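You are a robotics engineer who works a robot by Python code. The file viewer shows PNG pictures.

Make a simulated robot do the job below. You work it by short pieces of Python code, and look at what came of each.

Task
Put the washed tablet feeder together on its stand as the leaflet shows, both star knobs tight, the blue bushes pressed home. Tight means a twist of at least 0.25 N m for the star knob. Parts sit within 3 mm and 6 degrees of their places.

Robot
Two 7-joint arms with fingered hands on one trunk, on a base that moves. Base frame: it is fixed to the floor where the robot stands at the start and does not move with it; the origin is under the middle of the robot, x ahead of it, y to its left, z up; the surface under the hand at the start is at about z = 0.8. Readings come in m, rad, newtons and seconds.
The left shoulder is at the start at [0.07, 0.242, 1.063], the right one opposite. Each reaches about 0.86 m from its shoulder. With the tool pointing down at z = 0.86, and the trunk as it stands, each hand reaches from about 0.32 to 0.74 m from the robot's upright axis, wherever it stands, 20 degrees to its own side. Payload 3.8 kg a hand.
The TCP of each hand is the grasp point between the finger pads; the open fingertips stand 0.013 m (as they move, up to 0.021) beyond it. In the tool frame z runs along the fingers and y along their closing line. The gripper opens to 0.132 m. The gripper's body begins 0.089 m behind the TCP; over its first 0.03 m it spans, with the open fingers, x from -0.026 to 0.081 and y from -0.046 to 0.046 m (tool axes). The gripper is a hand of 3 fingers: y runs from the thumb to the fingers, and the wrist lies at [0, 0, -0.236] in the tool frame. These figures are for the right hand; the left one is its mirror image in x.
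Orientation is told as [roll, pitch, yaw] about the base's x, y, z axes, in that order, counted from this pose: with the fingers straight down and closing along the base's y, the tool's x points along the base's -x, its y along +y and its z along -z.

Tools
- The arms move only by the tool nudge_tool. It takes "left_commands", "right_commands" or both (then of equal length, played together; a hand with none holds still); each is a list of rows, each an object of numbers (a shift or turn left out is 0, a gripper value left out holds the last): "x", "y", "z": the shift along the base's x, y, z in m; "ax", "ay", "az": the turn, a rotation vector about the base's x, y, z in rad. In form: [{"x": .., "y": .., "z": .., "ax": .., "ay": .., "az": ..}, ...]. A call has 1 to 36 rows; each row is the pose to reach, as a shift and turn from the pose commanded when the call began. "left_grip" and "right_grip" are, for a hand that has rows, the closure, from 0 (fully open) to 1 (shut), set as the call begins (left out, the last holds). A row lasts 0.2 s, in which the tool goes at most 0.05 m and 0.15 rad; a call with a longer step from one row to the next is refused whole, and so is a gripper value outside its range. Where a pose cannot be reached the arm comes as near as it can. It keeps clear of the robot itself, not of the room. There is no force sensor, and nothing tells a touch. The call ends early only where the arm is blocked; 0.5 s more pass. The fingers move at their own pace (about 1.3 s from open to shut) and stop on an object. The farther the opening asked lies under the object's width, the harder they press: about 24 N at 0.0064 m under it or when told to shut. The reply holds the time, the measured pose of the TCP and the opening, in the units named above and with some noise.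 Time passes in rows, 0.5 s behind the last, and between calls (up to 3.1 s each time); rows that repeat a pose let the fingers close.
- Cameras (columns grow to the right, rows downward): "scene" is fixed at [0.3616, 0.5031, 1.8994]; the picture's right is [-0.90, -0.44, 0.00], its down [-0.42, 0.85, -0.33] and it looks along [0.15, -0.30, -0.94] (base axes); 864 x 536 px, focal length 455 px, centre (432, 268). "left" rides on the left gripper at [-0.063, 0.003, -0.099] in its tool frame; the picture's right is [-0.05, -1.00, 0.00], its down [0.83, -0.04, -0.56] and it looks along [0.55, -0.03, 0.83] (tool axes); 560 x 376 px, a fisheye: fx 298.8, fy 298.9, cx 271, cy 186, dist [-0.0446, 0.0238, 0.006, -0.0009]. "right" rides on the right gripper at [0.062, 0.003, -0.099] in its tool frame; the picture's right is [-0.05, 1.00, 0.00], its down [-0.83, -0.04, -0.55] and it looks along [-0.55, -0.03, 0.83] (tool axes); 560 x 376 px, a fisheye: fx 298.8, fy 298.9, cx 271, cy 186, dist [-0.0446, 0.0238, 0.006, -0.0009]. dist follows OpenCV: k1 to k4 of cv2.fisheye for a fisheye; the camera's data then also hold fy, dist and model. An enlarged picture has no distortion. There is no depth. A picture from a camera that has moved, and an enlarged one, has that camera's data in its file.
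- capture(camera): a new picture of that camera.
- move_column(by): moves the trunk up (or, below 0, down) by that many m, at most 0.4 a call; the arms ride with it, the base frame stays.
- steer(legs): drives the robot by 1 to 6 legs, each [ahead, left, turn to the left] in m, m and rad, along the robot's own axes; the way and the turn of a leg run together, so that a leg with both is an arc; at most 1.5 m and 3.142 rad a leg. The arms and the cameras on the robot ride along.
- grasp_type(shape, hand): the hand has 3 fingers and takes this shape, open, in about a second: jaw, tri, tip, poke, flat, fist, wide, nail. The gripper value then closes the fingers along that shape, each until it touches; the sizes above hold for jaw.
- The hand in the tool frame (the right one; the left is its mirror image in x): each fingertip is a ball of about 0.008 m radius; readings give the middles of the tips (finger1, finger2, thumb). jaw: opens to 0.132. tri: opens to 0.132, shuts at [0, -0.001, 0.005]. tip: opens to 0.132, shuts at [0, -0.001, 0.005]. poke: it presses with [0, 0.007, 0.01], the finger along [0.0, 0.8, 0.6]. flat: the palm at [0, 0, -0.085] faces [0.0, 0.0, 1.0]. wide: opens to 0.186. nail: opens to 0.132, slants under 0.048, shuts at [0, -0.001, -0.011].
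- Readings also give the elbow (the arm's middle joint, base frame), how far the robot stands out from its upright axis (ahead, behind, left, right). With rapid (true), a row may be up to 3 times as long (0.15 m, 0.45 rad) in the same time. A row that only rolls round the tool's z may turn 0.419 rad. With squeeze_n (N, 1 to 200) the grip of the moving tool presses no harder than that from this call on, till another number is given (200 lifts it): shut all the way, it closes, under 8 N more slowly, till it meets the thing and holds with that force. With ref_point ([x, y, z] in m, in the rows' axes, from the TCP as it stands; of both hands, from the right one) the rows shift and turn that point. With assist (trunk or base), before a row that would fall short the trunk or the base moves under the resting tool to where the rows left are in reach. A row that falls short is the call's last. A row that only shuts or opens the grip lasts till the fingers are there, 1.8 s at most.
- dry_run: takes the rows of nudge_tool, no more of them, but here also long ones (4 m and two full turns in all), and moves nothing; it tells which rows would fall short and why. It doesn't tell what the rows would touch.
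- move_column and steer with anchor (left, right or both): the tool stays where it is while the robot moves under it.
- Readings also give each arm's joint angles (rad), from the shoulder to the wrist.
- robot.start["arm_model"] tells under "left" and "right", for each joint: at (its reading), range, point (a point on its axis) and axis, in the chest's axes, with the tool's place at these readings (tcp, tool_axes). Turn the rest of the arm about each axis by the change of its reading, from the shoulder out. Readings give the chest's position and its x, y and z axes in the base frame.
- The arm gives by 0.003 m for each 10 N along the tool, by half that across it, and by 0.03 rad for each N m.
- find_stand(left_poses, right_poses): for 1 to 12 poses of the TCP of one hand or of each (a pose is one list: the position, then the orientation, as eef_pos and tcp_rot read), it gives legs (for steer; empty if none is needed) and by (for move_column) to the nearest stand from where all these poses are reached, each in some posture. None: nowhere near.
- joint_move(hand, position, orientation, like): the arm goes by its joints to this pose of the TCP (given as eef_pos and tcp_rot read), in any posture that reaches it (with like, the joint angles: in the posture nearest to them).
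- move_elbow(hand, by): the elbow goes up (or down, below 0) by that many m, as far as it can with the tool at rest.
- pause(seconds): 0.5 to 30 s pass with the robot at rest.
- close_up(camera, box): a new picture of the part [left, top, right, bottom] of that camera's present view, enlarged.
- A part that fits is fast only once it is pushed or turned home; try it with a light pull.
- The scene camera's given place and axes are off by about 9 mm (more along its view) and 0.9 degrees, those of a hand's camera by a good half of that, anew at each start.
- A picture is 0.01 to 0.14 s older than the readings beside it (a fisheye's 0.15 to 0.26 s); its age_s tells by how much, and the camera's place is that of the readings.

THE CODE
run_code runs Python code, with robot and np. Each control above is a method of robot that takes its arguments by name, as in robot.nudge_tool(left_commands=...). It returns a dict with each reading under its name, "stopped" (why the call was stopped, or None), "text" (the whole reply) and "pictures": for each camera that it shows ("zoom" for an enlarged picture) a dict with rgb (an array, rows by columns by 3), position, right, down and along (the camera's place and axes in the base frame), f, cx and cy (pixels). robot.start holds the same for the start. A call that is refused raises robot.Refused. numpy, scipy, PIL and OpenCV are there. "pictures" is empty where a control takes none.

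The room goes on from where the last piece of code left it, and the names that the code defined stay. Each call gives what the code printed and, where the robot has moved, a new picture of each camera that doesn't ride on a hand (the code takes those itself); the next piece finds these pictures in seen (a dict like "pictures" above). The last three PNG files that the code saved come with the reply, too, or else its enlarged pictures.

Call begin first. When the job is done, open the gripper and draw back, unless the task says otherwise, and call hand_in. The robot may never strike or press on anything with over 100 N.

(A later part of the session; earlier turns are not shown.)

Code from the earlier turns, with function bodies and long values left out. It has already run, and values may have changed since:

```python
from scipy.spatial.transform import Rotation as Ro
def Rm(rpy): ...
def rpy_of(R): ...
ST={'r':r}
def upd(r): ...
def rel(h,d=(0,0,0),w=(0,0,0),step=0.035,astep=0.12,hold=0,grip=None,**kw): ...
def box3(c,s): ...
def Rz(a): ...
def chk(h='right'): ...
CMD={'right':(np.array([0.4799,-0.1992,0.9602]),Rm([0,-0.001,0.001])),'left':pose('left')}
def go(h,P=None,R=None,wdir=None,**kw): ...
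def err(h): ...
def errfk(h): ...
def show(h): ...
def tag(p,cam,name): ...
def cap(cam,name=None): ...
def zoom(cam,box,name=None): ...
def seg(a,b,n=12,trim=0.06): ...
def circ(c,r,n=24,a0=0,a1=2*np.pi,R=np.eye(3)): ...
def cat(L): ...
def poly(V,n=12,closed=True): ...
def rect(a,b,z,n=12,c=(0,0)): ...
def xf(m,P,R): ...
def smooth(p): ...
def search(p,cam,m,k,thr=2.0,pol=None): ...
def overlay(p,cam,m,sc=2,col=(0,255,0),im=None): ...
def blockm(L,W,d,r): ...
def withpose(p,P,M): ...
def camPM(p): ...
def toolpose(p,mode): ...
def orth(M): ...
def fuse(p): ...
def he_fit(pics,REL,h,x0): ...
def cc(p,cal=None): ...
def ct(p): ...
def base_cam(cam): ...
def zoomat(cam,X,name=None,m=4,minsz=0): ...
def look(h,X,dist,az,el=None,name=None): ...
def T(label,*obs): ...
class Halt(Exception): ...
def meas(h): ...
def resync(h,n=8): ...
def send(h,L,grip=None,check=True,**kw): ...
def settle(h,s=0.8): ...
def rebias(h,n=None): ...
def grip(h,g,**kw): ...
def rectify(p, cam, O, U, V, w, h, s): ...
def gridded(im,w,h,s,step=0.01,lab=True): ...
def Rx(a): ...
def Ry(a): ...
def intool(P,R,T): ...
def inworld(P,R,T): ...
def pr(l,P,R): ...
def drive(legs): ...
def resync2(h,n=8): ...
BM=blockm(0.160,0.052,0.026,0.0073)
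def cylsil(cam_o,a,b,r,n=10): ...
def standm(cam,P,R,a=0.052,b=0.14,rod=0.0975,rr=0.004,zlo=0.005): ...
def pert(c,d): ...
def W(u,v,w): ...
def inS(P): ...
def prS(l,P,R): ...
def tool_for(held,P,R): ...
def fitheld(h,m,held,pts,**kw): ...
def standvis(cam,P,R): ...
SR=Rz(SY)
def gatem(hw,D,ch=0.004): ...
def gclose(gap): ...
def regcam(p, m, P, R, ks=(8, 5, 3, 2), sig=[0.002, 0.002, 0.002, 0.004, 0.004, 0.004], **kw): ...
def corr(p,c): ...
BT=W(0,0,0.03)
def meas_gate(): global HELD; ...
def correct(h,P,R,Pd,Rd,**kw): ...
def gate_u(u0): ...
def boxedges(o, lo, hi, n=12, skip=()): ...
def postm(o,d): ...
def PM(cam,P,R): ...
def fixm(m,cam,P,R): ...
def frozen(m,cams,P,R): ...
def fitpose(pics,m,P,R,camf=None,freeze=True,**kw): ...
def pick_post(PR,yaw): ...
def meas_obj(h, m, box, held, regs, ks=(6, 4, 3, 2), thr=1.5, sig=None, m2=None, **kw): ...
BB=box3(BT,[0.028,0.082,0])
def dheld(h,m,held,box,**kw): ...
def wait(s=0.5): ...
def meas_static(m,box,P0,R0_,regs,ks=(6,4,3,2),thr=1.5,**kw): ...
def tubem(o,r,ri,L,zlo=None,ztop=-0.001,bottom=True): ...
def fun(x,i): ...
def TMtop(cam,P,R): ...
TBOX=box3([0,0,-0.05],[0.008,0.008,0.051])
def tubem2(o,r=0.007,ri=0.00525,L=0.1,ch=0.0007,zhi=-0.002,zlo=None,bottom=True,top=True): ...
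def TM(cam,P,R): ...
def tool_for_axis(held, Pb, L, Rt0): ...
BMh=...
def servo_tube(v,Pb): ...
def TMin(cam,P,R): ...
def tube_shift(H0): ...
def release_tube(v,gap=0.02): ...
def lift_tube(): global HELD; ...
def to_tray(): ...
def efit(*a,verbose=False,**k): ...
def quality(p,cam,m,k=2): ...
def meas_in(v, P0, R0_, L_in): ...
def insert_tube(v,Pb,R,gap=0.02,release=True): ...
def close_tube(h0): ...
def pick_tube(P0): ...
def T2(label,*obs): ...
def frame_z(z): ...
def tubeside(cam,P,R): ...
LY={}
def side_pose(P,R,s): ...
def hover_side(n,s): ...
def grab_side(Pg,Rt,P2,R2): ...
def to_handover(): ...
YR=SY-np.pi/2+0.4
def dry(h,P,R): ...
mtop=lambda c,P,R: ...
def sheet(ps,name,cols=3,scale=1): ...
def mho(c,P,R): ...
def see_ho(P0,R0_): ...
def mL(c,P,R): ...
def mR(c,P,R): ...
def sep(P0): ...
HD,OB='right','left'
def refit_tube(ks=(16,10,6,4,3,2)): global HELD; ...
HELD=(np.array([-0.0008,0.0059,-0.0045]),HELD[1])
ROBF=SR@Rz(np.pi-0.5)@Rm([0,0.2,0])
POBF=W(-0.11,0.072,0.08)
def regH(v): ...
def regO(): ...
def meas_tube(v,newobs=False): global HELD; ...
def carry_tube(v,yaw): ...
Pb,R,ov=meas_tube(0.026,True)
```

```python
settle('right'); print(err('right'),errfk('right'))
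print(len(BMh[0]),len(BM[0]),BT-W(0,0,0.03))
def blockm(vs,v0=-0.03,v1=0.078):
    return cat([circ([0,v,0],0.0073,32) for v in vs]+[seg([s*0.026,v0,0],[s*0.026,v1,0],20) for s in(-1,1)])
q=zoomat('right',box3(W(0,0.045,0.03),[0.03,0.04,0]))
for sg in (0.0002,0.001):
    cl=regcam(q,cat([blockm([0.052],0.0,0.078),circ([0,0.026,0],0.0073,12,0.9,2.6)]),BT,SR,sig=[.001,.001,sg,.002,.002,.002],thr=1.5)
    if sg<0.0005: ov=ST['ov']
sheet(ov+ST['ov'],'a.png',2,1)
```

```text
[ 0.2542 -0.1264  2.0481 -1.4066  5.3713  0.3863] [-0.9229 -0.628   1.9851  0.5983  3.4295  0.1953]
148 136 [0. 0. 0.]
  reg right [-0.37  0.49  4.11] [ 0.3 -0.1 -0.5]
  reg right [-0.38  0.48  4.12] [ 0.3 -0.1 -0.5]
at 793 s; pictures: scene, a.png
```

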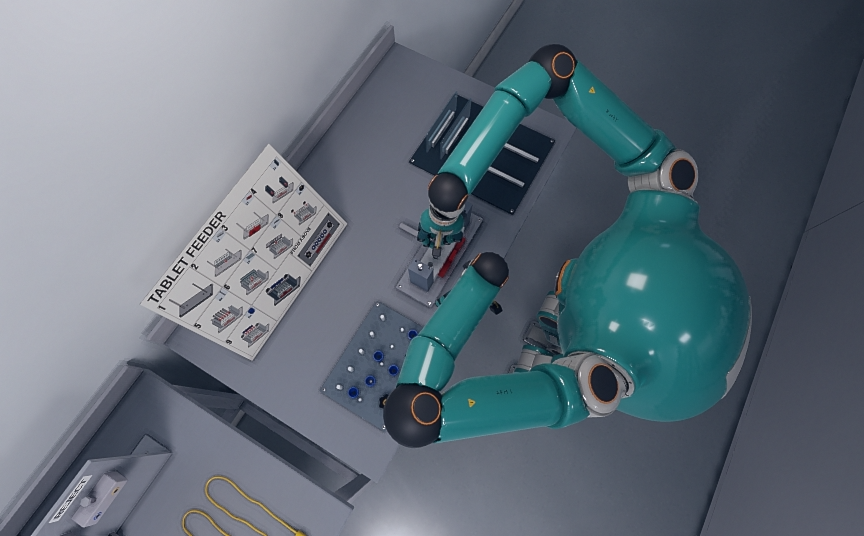

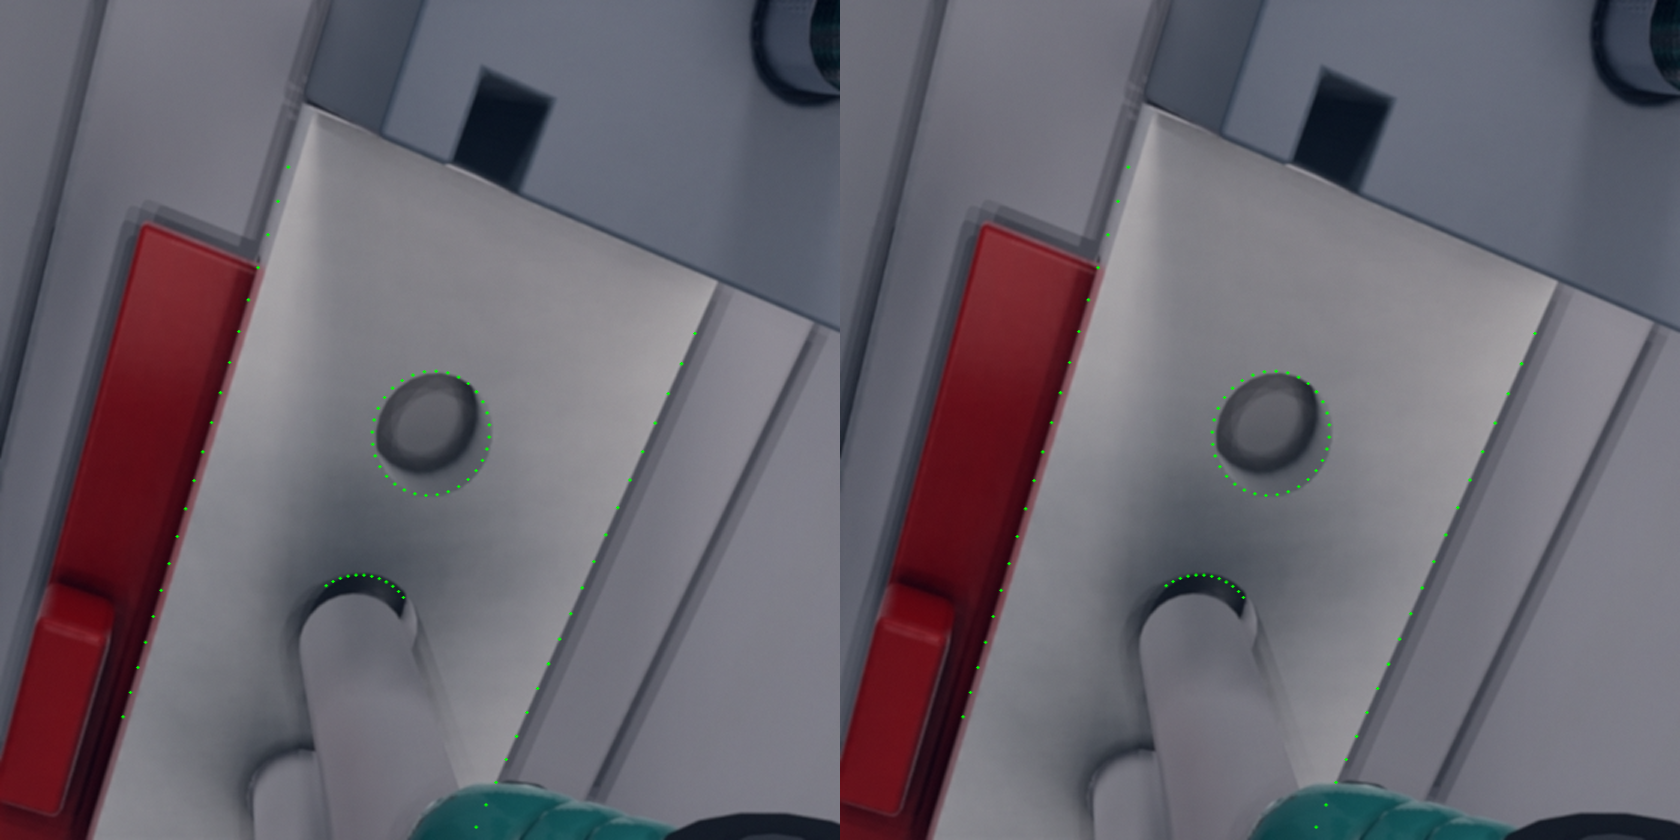

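```python
def regH(v):
    q=zoomat(HD,box3(W(0,v+0.012,0.03),[0.028,0.03,0]))
    m=cat([circ([0,0.052,0],0.0073,32),circ([0,0.026,0],0.0073,16,0.9,2.6)]) if v<0.04 else cat([circ([0,0.052,0],0.0073,16,0.9,2.6),seg([0.026,0.03,0],[0.026,0.07,0],8)])
    cl=regcam(q,m,BT,SR,free=(0,1),sig=None,thr=1.5,ks=(6,4,3,2)); return q,cl
Pb,R,ov=meas_tube(0.026); print(HELD); sheet(ov,'a.png',3,0.7)
```

```text
reg right [ 0.8  -0.21  0.  ] [0. 0. 0.]
bottom own [-1.88 25.52 37.8 ] both [-1.82 25.48 37.38] tilt [11.   0.2] q [0.74 0.56] gap 0.0038
(array([-0.0009,  0.0056, -0.0035]), array([[-0.3371,  0.9415, -0.0009],
       [ 0.9384,  0.3361,  0.0806],
       [ 0.0762,  0.0263, -0.9967]]))
at 793 s; pictures: a.png
```

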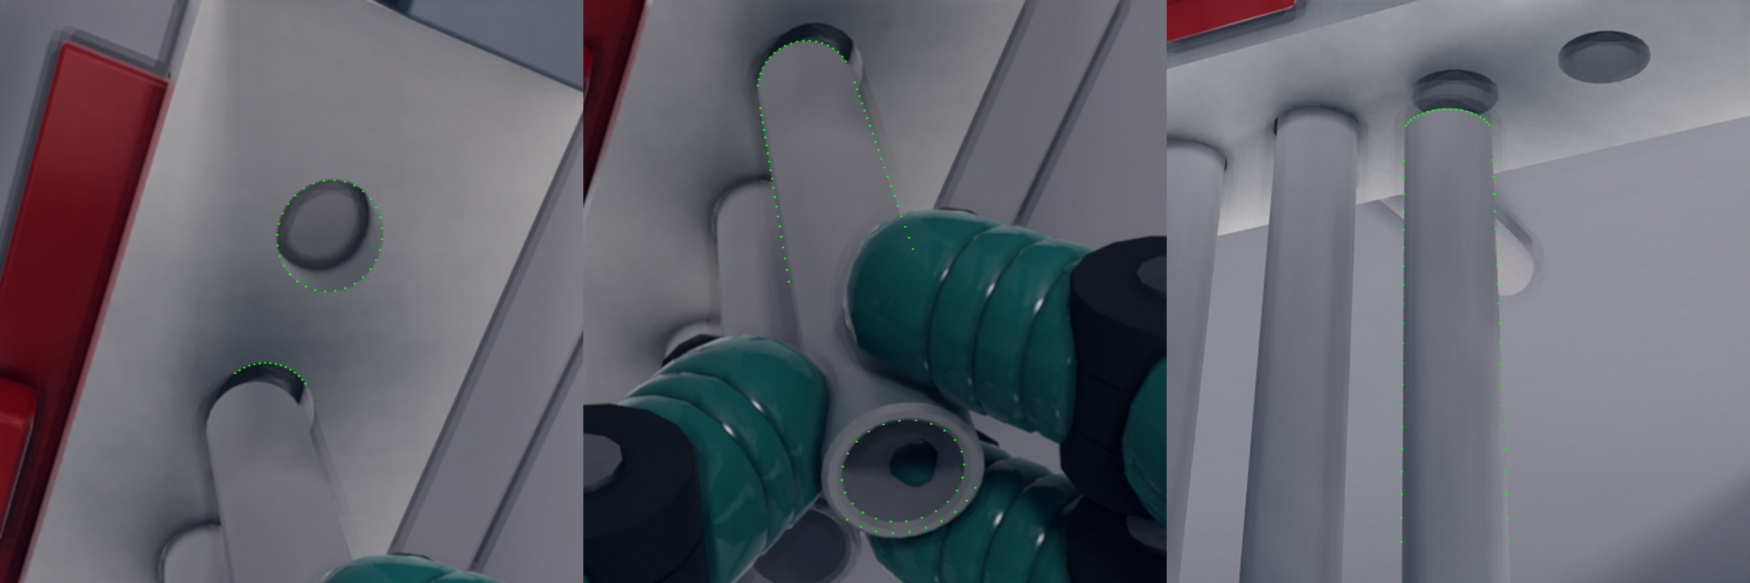

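```python
def meas_in(v,P0,R0_,L_in,name='c.png'):
    q,cl=regH(v) if v<0.04 else (None,ST['cl'])
    a=zoomat(HD,TBOX@R0_.T+P0); b=zoomat(OB,box3(W(0,v,0.07),[0.008,0.015,0.05])); b['_f']=ST['crf']
    cs={id(a):corr(a,cl),id(b):corr(b,ST['cr'])}; m=lambda c,P,R:tubem2(R.T@(c['position']-P),zhi=-0.035,zlo=0.1-L_in-0.003,bottom=False,top=(c['hand']==HD))
    P,R=fitpose([a,b],m,P0,R0_,ks=(14,10,6,4,3,2),camf=lambda p:cs[id(p)],thr=1.5,free=(0,1,2,3,4)); ov=ST['ov']
    Q=[quality(p,cs[id(p)],xf(m(cs[id(p)],P,R),P,R)) for p in (a,b)]
    rim=inS(P-R[:,2]*(inS(P)[2]-0.03)/R[2,2]); e=np.hypot(rim[0],rim[1]-v)
    print('IN: top',(inS(P)*1000).round(2),'at rim',(rim[:2]*1000).round(2),'q',np.round(Q,2),'gap',ST['r'][HD+'_finger_gap']); sheet(ov,name,2,0.9)
    return P,R,e,min(Q)
def servo_in(v,Pb,R):
    for it in range(6):
        tilt=np.linalg.norm(R[:2,2])
        if tilt>0.012:
            w=np.cross(R[:,2],[0,0,1]); dR=Ro.from_rotvec(w).as_matrix(); correct(HD,Pb,np.eye(3),W(0,v,0.0335),dR,step=0.003)
        else: rel(HD,(W(0,v,0.0318)-Pb)*[0.8,0.8,1],step=0.003)
        wait(0.6); Pb,R,ov=meas_tube(v); e=(W(0,v,0.0318)-Pb)
        if np.linalg.norm(e[:2])<0.00055 and np.linalg.norm(R[:2,2])<0.018 and abs(e[2])<0.002: break
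    else: sheet(ov,'a.png',3,0.7); raise Halt('no convergence')
    sheet(ov,'a.png',3,0.7)
    rel(HD,np.r_[e[:2]*0.5,0.0268-inS(Pb)[2]],step=0.003); wait(0.5)
    return meas_in(v,W(0,v,0.0268)+R[:,2]*0.1,R,0.004)
P,R,e,q=servo_in(0.026,Pb,R)
```

```text
reg right [ 0.73 -0.2   0.  ] [0. 0. 0.]
bottom own [-0.85 25.73 31.29] both [-0.88 25.86 31.39] tilt [11.1  0.7] q [0.71 0.57] gap 0.0038
  reg right [ 0.72 -0.42  0.  ] [0. 0. 0.]
bottom own [ 0.24 26.26 32.12] both [ 0.24 26.29 32.09] tilt [10.4  1.7] q [0.77 0.6 ] gap 0.0038
  reg right [ 0.2 -0.4  0. ] [0. 0. 0.]
IN: top [  1.48  26.57 126.67] at rim [ 0.58 26.2 ] q [0.69 0.95] gap 0.0038
at 797 s; pictures: scene, a.png, c.png
```

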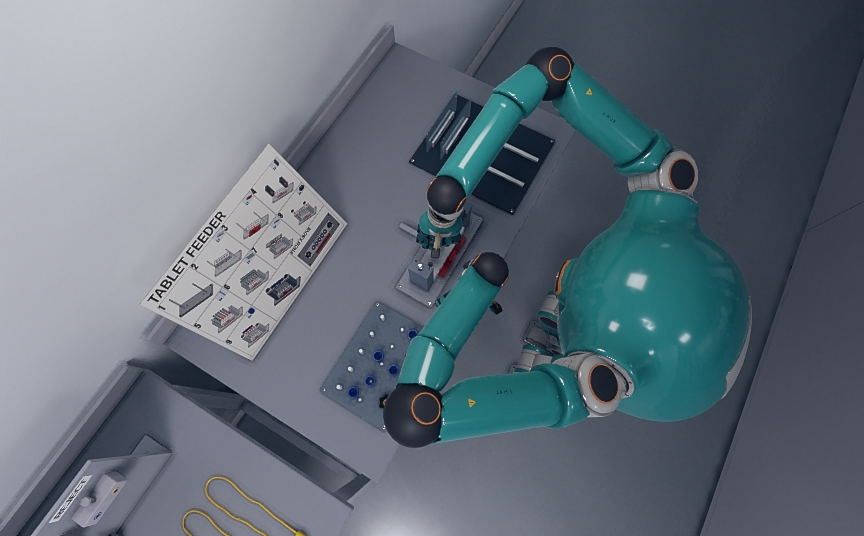

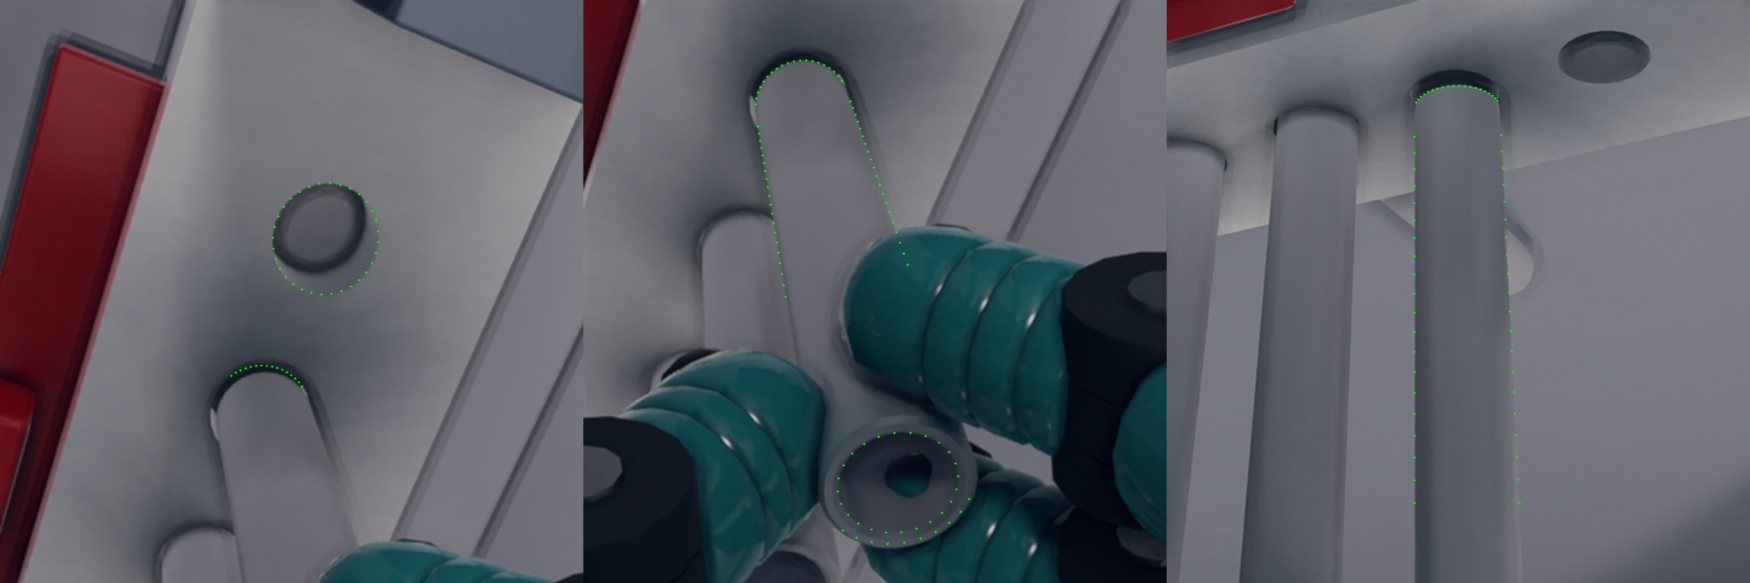

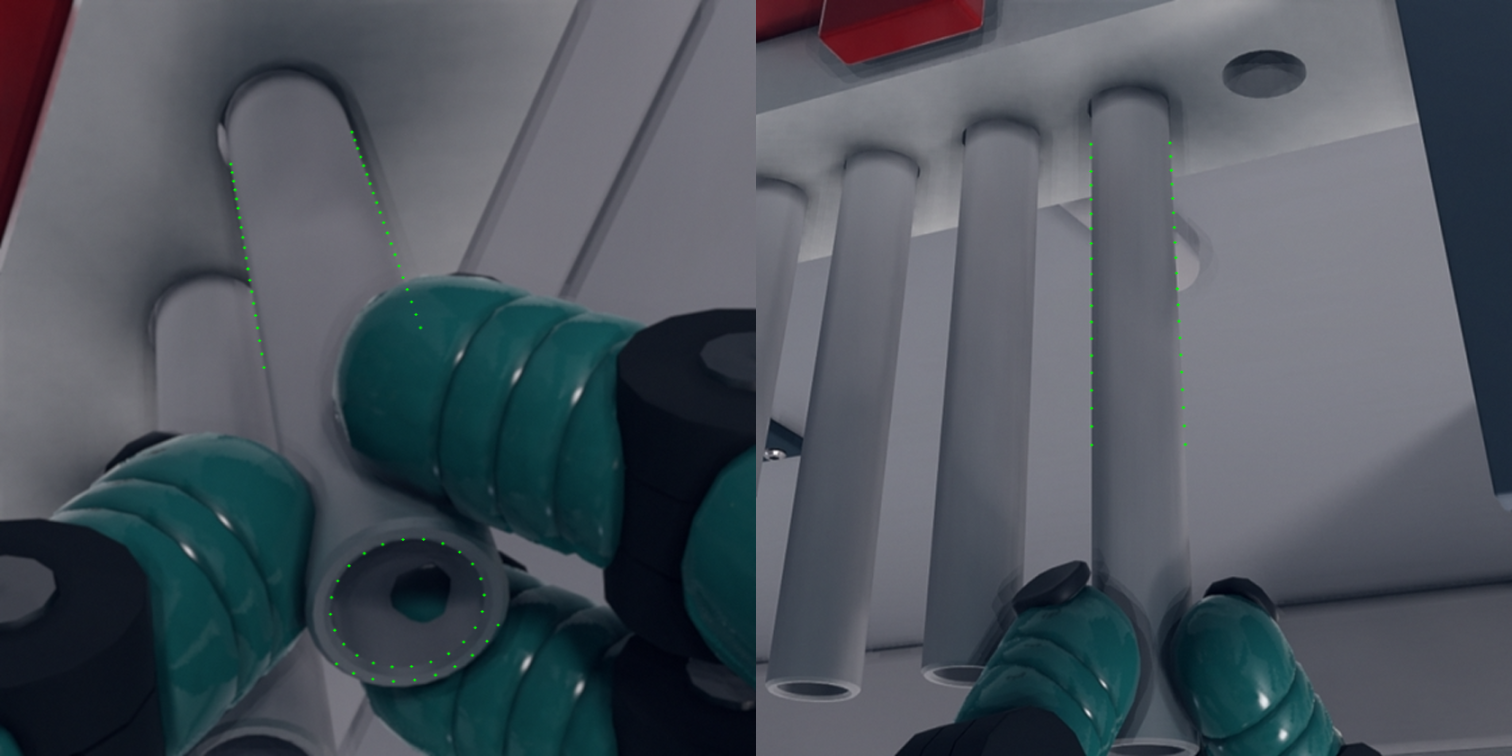

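```python
v=0.026
rel(HD,SR@[-0.001,-0.0004,0.1153-inS(P)[2]],step=0.002); wait(0.6)
P,R,e,q=meas_in(v,W(0,v,0.116),np.eye(3),0.014); print(err('right'))
```

```text
reg right [ 0.4 -0.5  0. ] [0. 0. 0.]
IN: top [  0.28  26.14 116.23] at rim [-0.45 25.79] q [0.72 0.98] gap 0.0039
[-0.6745  0.2505  0.5868 -1.4066  5.3713  0.3863]
at 799 s; pictures: scene, c.png
```

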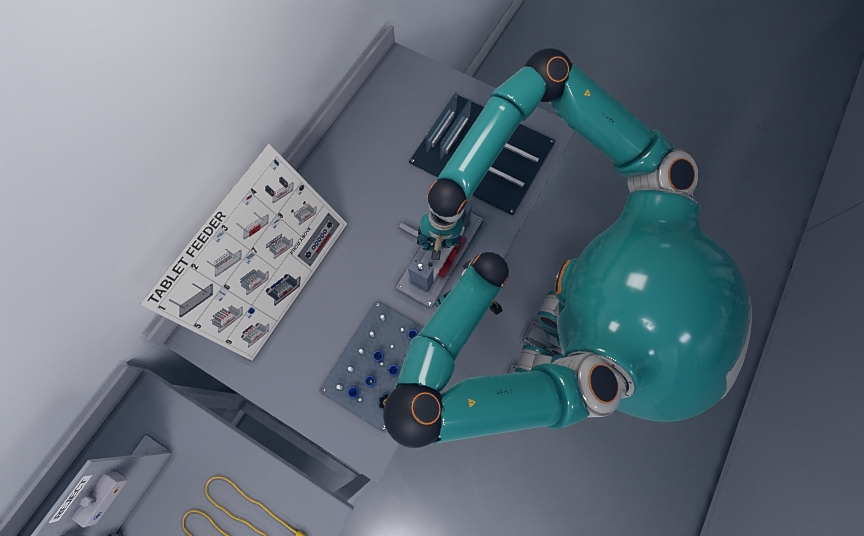

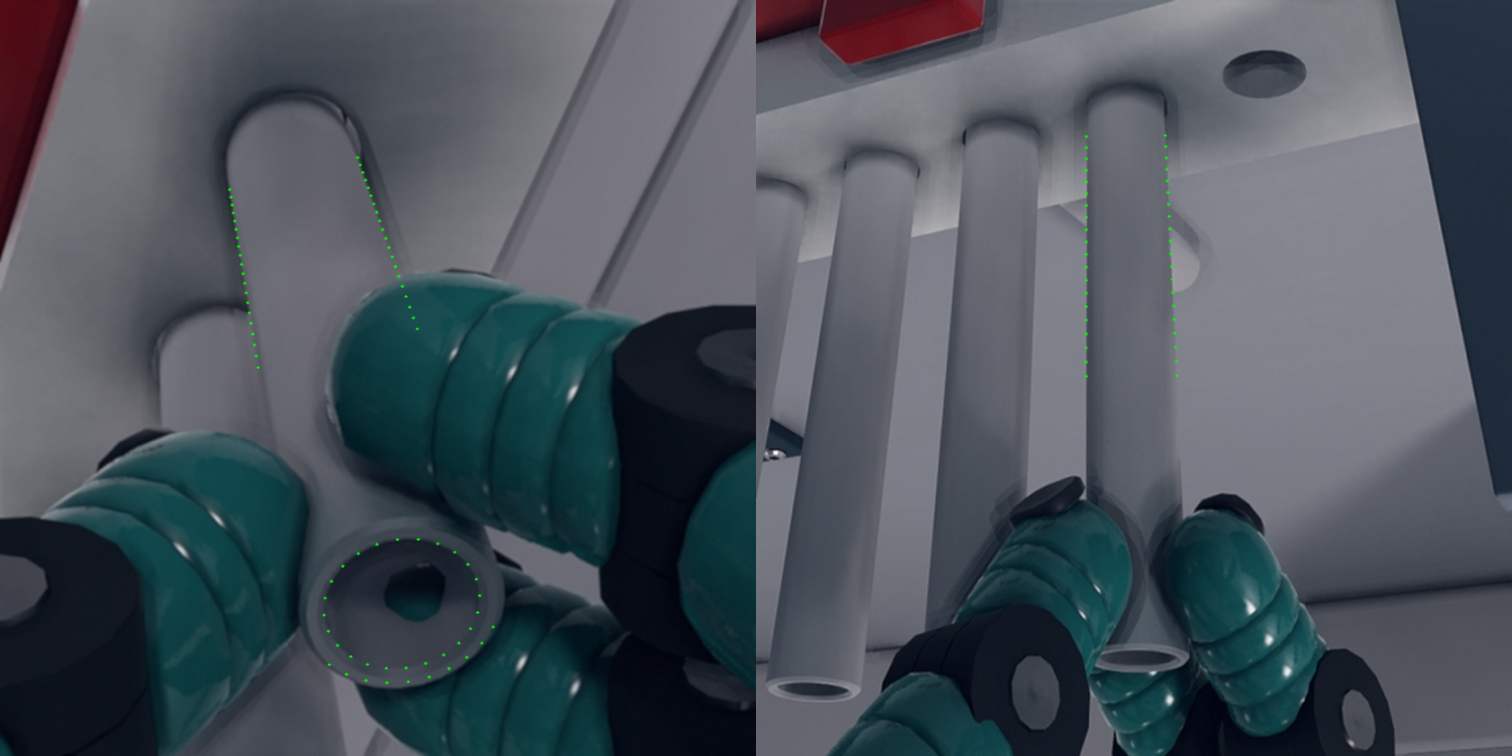

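```python
def stage(v,gap,d=(0,0,0),name='c.png'):
    r=send(HD,[(np.array(d,float),np.zeros(3))]*3,grip=gclose(gap),check=False); wait(0.5)
    P,R,e,q=meas_in(v,ST.get('Ptop',W(0,v,0.116)),np.eye(3),0.014,name); ST['Ptop']=P
    print('   tube in tool',(intool(P,R,CMD[HD])[0]*1000).round(1),(np.ravel(ST['r'][HD+'_fingertips'])*1000).round(1)); return P
ST['Ptop']=P
rel(HD,[0,0,-0.001]); stage(v,0.008,(0,0,-0.0005),'a.png'); 
```

```text
reg right [ 0.64 -0.21  0.  ] [0. 0. 0.]
IN: top [ -0.15  25.78 116.29] at rim [-0.38 25.69] q [0.74 0.98] gap 0.0076
   tube in tool [-0.2  4.4 -6.9] [ 11.8  10.7   5.  -12.6  11.8   5.7   0.7 -11.    2.8]
at 801 s; pictures: scene, a.png
```

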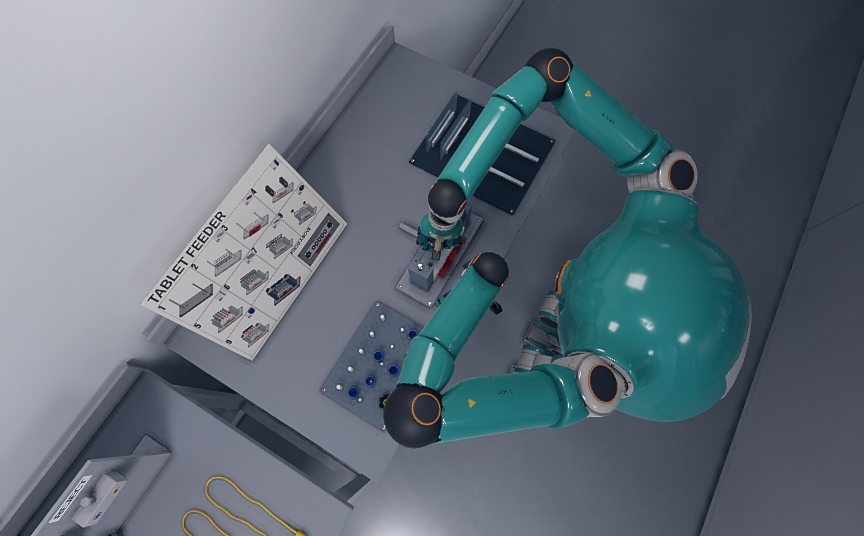

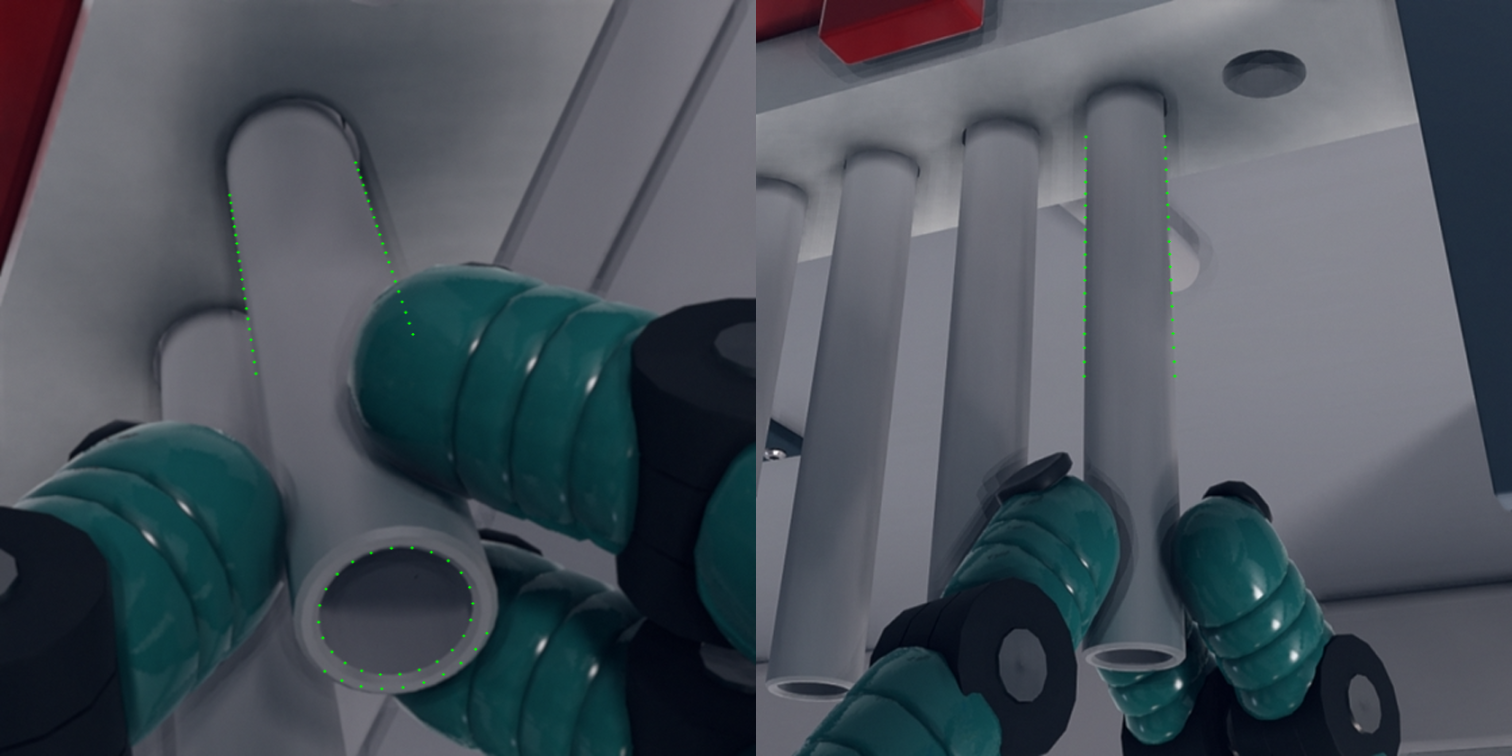

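```python
stage(v,0.0125); stage(v,0.019); stage(v,0.019,(0,0,0.006),'a.png')
if abs(inS(ST['Ptop'])[2]-0.116)<0.002:
    rel(HD,[0,0,0.012],step=0.004); wait(0.5); meas_in(v,ST['Ptop'],np.eye(3),0.014,'c.png')
```

```text
reg right [ 0.62 -0.18  0.  ] [0. 0. 0.]
IN: top [ -0.42  25.91 116.27] at rim [-0.43 25.74] q [0.76 0.98] gap 0.0121
   tube in tool [ 0.   4.2 -6.9] [ 12.   14.6   5.  -11.9  15.5   5.7  -0.7 -15.    4.5]
  reg right [ 0.64 -0.17  0.  ] [0. 0. 0.]
IN: top [ -0.44  25.93 116.41] at rim [-0.42 25.75] q [0.74 0.98] gap 0.0185
   tube in tool [ 0.1  4.2 -7. ] [ 11.5  17.1   4.6 -11.5  19.    5.8  -0.1 -18.8   2.8]
  reg right [ 0.27 -0.26  0.  ] [0. 0. 0.]
IN: top [ -0.33  25.95 116.25] at rim [-0.37 25.68] q [0.77 0.98] gap 0.0185
   tube in tool [ 0.   3.8 -0.9] [ 11.5  17.1   4.6 -11.5  19.    5.8  -0.1 -18.8   2.8]
  reg right [ 0.59 -0.26  0.  ] [0. 0. 0.]
IN: top [ -0.39  25.93 116.41] at rim [-0.44 25.73] q [0.74 0.95] gap 0.0185
at 807 s; pictures: scene, a.png, c.png
```

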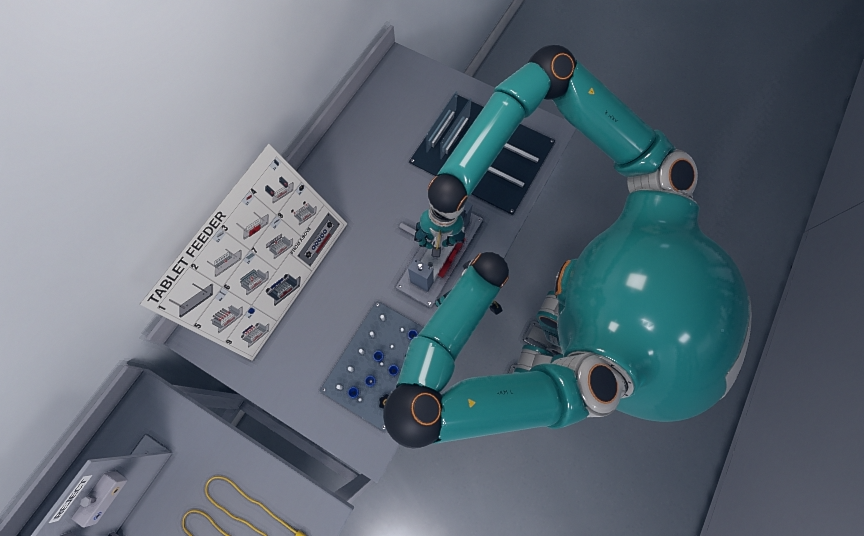

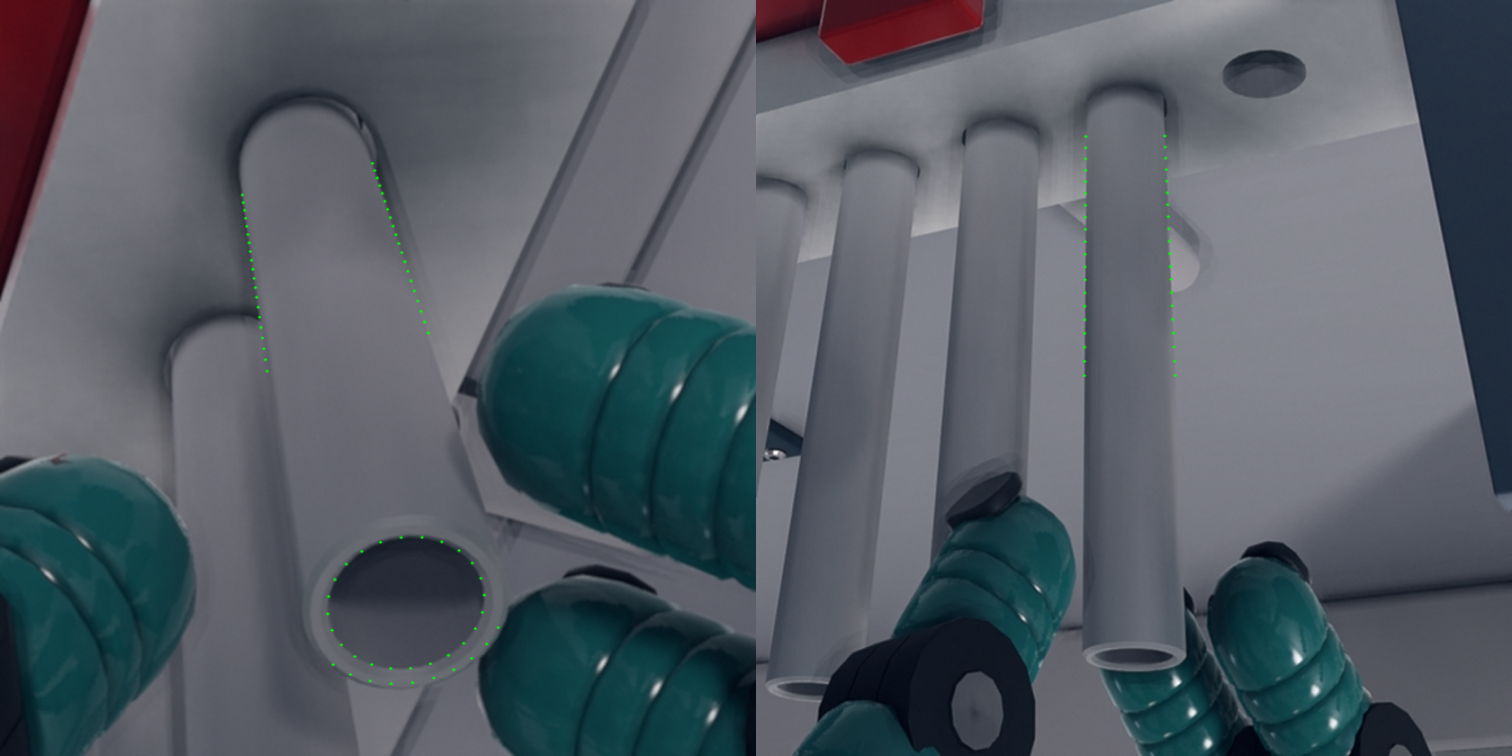

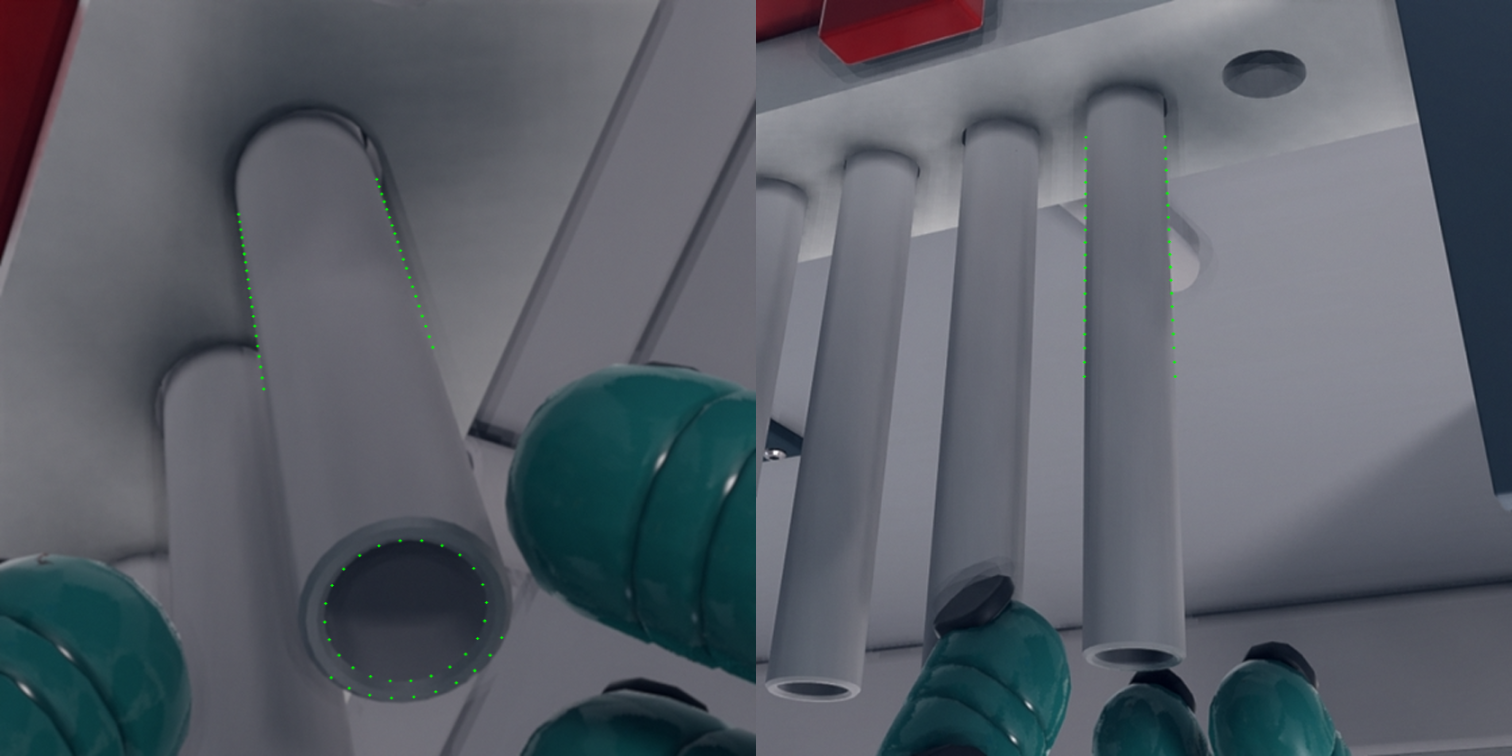

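```python
rel(HD,[0,0,0.09],step=0.02); go('right',[0.52,-0.12,1.04])
go('left',CMD['left'][0]+[0,0,0.11]); go('left',[0.47,0.26,1.01],[0,0,1.8]); go('left',[0.6,0.25,1.02],[0,0,0.3])
P,R=LY['B']; Pg,Rt=side_pose(P,R,0.035); print(inS(P),inS(Pg),rpy_of(Rt))
go('left',Pg-Rt[:,2]*0.17,Rt); settle('left'); show('left')
p=zoomat('left',TBOX@R.T+P,m=15); P2,R2=fitpose([p],tubeside,P,R,ks=(20,14,10,6,4,3,2),thr=1.5,free=(0,1,5),sig=[.002]*3+[.03]*3); print((P2-P)*1000,Ro.from_matrix(R2@R.T).as_rotvec())
sheet(ST['ov']+[cap('left')],'a.png',2)
```

```text
[ 0.1318 -0.0167 -0.0069] [ 0.0688 -0.0118  0.0088] [ 0.      0.1827 -0.129 ]
left cmd [0.6301 0.1117 0.9896] [-0.     0.183 -0.129] err [-1.2 -1.   0.2  5.9 -0.5  2.9] gap 0.1309 q [ 2.3   0.5  -1.4   0.86 -1.2   1.85 -0.8 ] t 819.0
[ 0.2379 -0.5581  0.    ] [ 0.     -0.      0.0032]
at 819 s; pictures: scene, a.png
```

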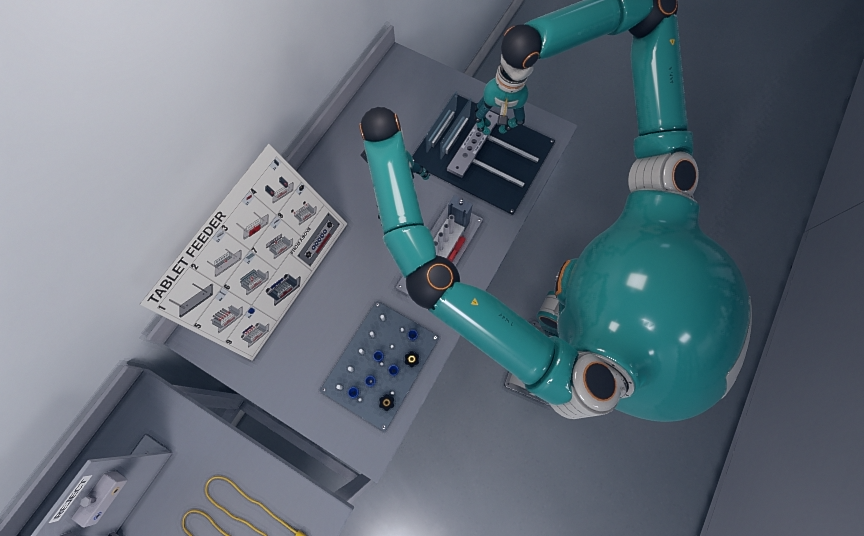

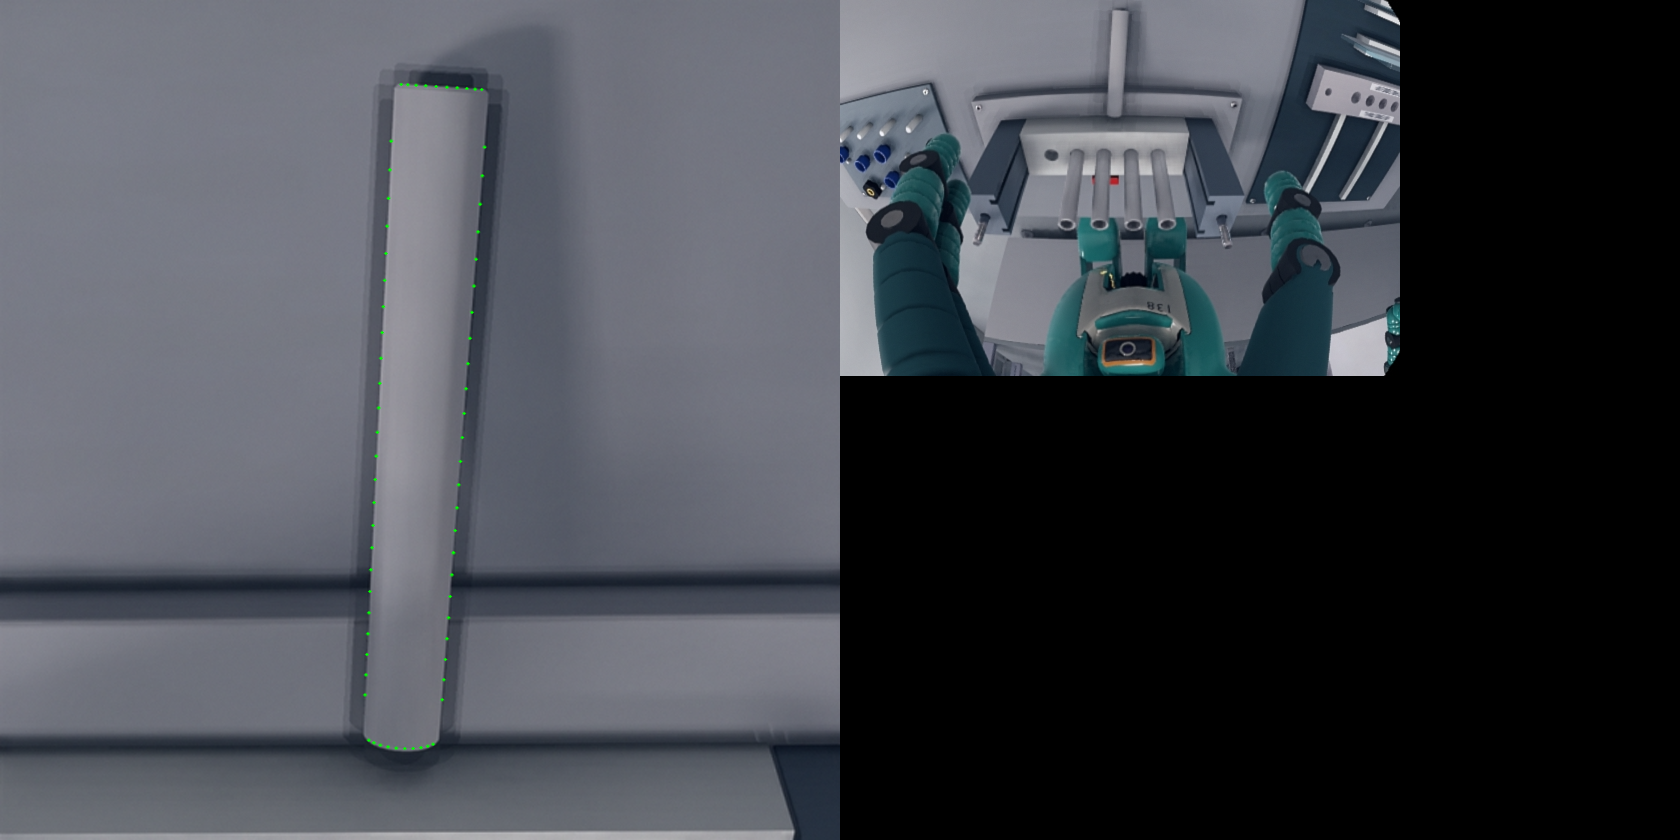

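```python
Pg,Rt,P2,R2=hover_side('B',0.04); print(inS(Pg)*1000)
HL=grab_side(Pg,Rt,P2,R2)
```

```text
left cmd [0.6097 0.1143 0.851 ] [ 0.     0.183 -0.129] err [ 0.1 -1.2  0.5  6.1  1.5  2.9] gap 0.0195 q [ 2.08  0.55 -1.45  1.14 -1.3   1.6  -0.67] t 822.3
[ 0.5553 -0.7239  0.    ] [-0.3353 -0.6836 -0.015 ]
[ 74.6094 -12.329    7.9361]
(0.0112, array([[-0.0118,  0.0129,  0.0048],
       [ 0.0112,  0.0119,  0.0045],
       [ 0.0003, -0.0132,  0.0025]]))
[-59.7572  -0.3093   5.7169] [-0.9999  0.0066  0.0076] [-59.7575  -1.0203   4.0448] [-0.0118  0.0129  0.0048  0.0112  0.0119  0.0045  0.0003 -0.0132  0.0025]
at 829 s; pictures: scene, a.png
```

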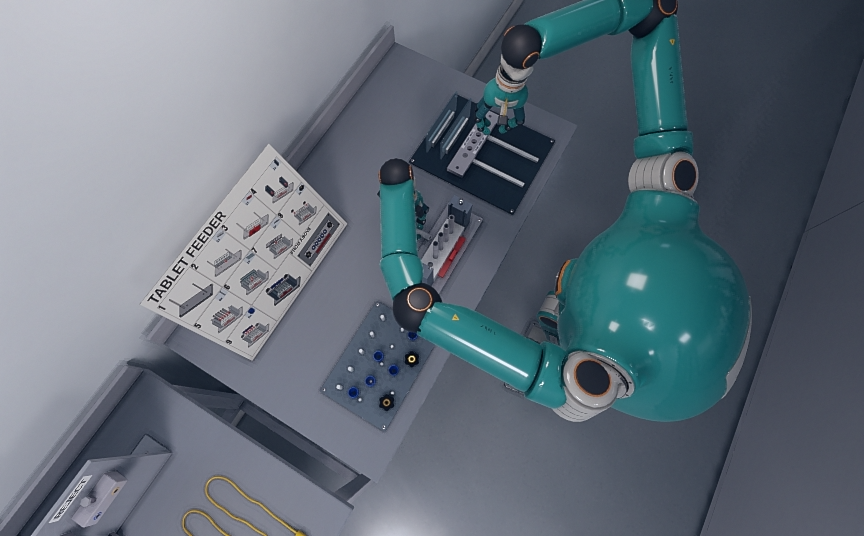

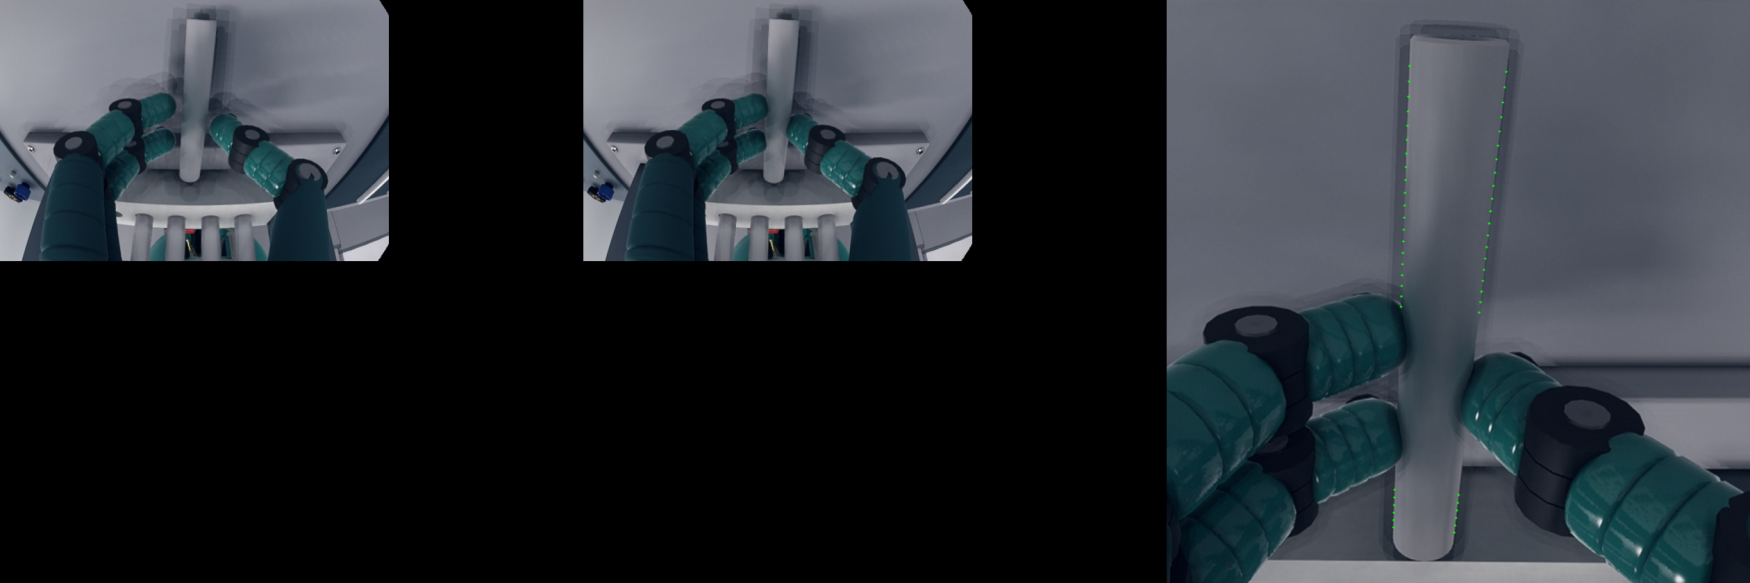

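```python
to_handover()
Pt,Rt_=inworld(*HL,CMD['left']); dR=Ro.from_rotvec(np.cross(Rt_[:,2],[0,0,1])).as_matrix()
correct('left',Pt,np.eye(3),[0.655,0.055,1.0145],dR,step=0.01); wait(0.6)
Pt,Rt_=inworld(*HL,CMD['left']); b=zoomat('left',TBOX+Pt)
def mL(c,P,R):
    o=R.T@(c['position']-P); a0=np.arctan2(o[1],o[0])
    return cat([cylsil(o,[0,0,-0.04],[0,0,-0.002],0.007,20),cylsil(o,[0,0,-0.098],[0,0,-0.084],0.007,8),circ([0,0,0],0.0063,10,a0-1.1,a0+1.1),circ([0,0,-0.0993],0.007,14,a0-1.3,a0+1.3)])
Pl,Rl=fitpose([b],mL,Pt,np.eye(3),free=(0,1,2,3,4),ks=(24,16,10,6,4,3,2),thr=1.5); ov=ST['ov']; hl=intool(Pl,Rl,fuse(b)); print(Pl,Rl[:,2],hl[0]*1000,ST['r']['left_finger_gap'])
sheet(ov,'a.png',1,0.8)
```

```text
left cmd [0.65 0.1  0.98] [-0.    0.   -1.32] err [ 0.  -0.8 -0.1  3.2 -0.2  4. ] gap 0.0112 q [ 2.25  0.54 -1.31  1.03 -1.38  1.73 -1.89] t 833.5
left cmd [0.665 0.06  0.96 ] [-1.321 -1.571  0.   ] err [-0.3  1.8 -0.3 -0.7 -0.3 -4.4] gap 0.0105 q [ 1.22  0.72 -0.57  1.6  -1.04  0.58 -2.62] t 837.9
[0.3868, 0.4848, 0.8962]
[0.6539 0.0564 1.0138] [-0.0123  0.0255  0.9996] [-58.9418  -0.7847   4.3046] 0.0105
at 839 s; pictures: scene, a.png
```

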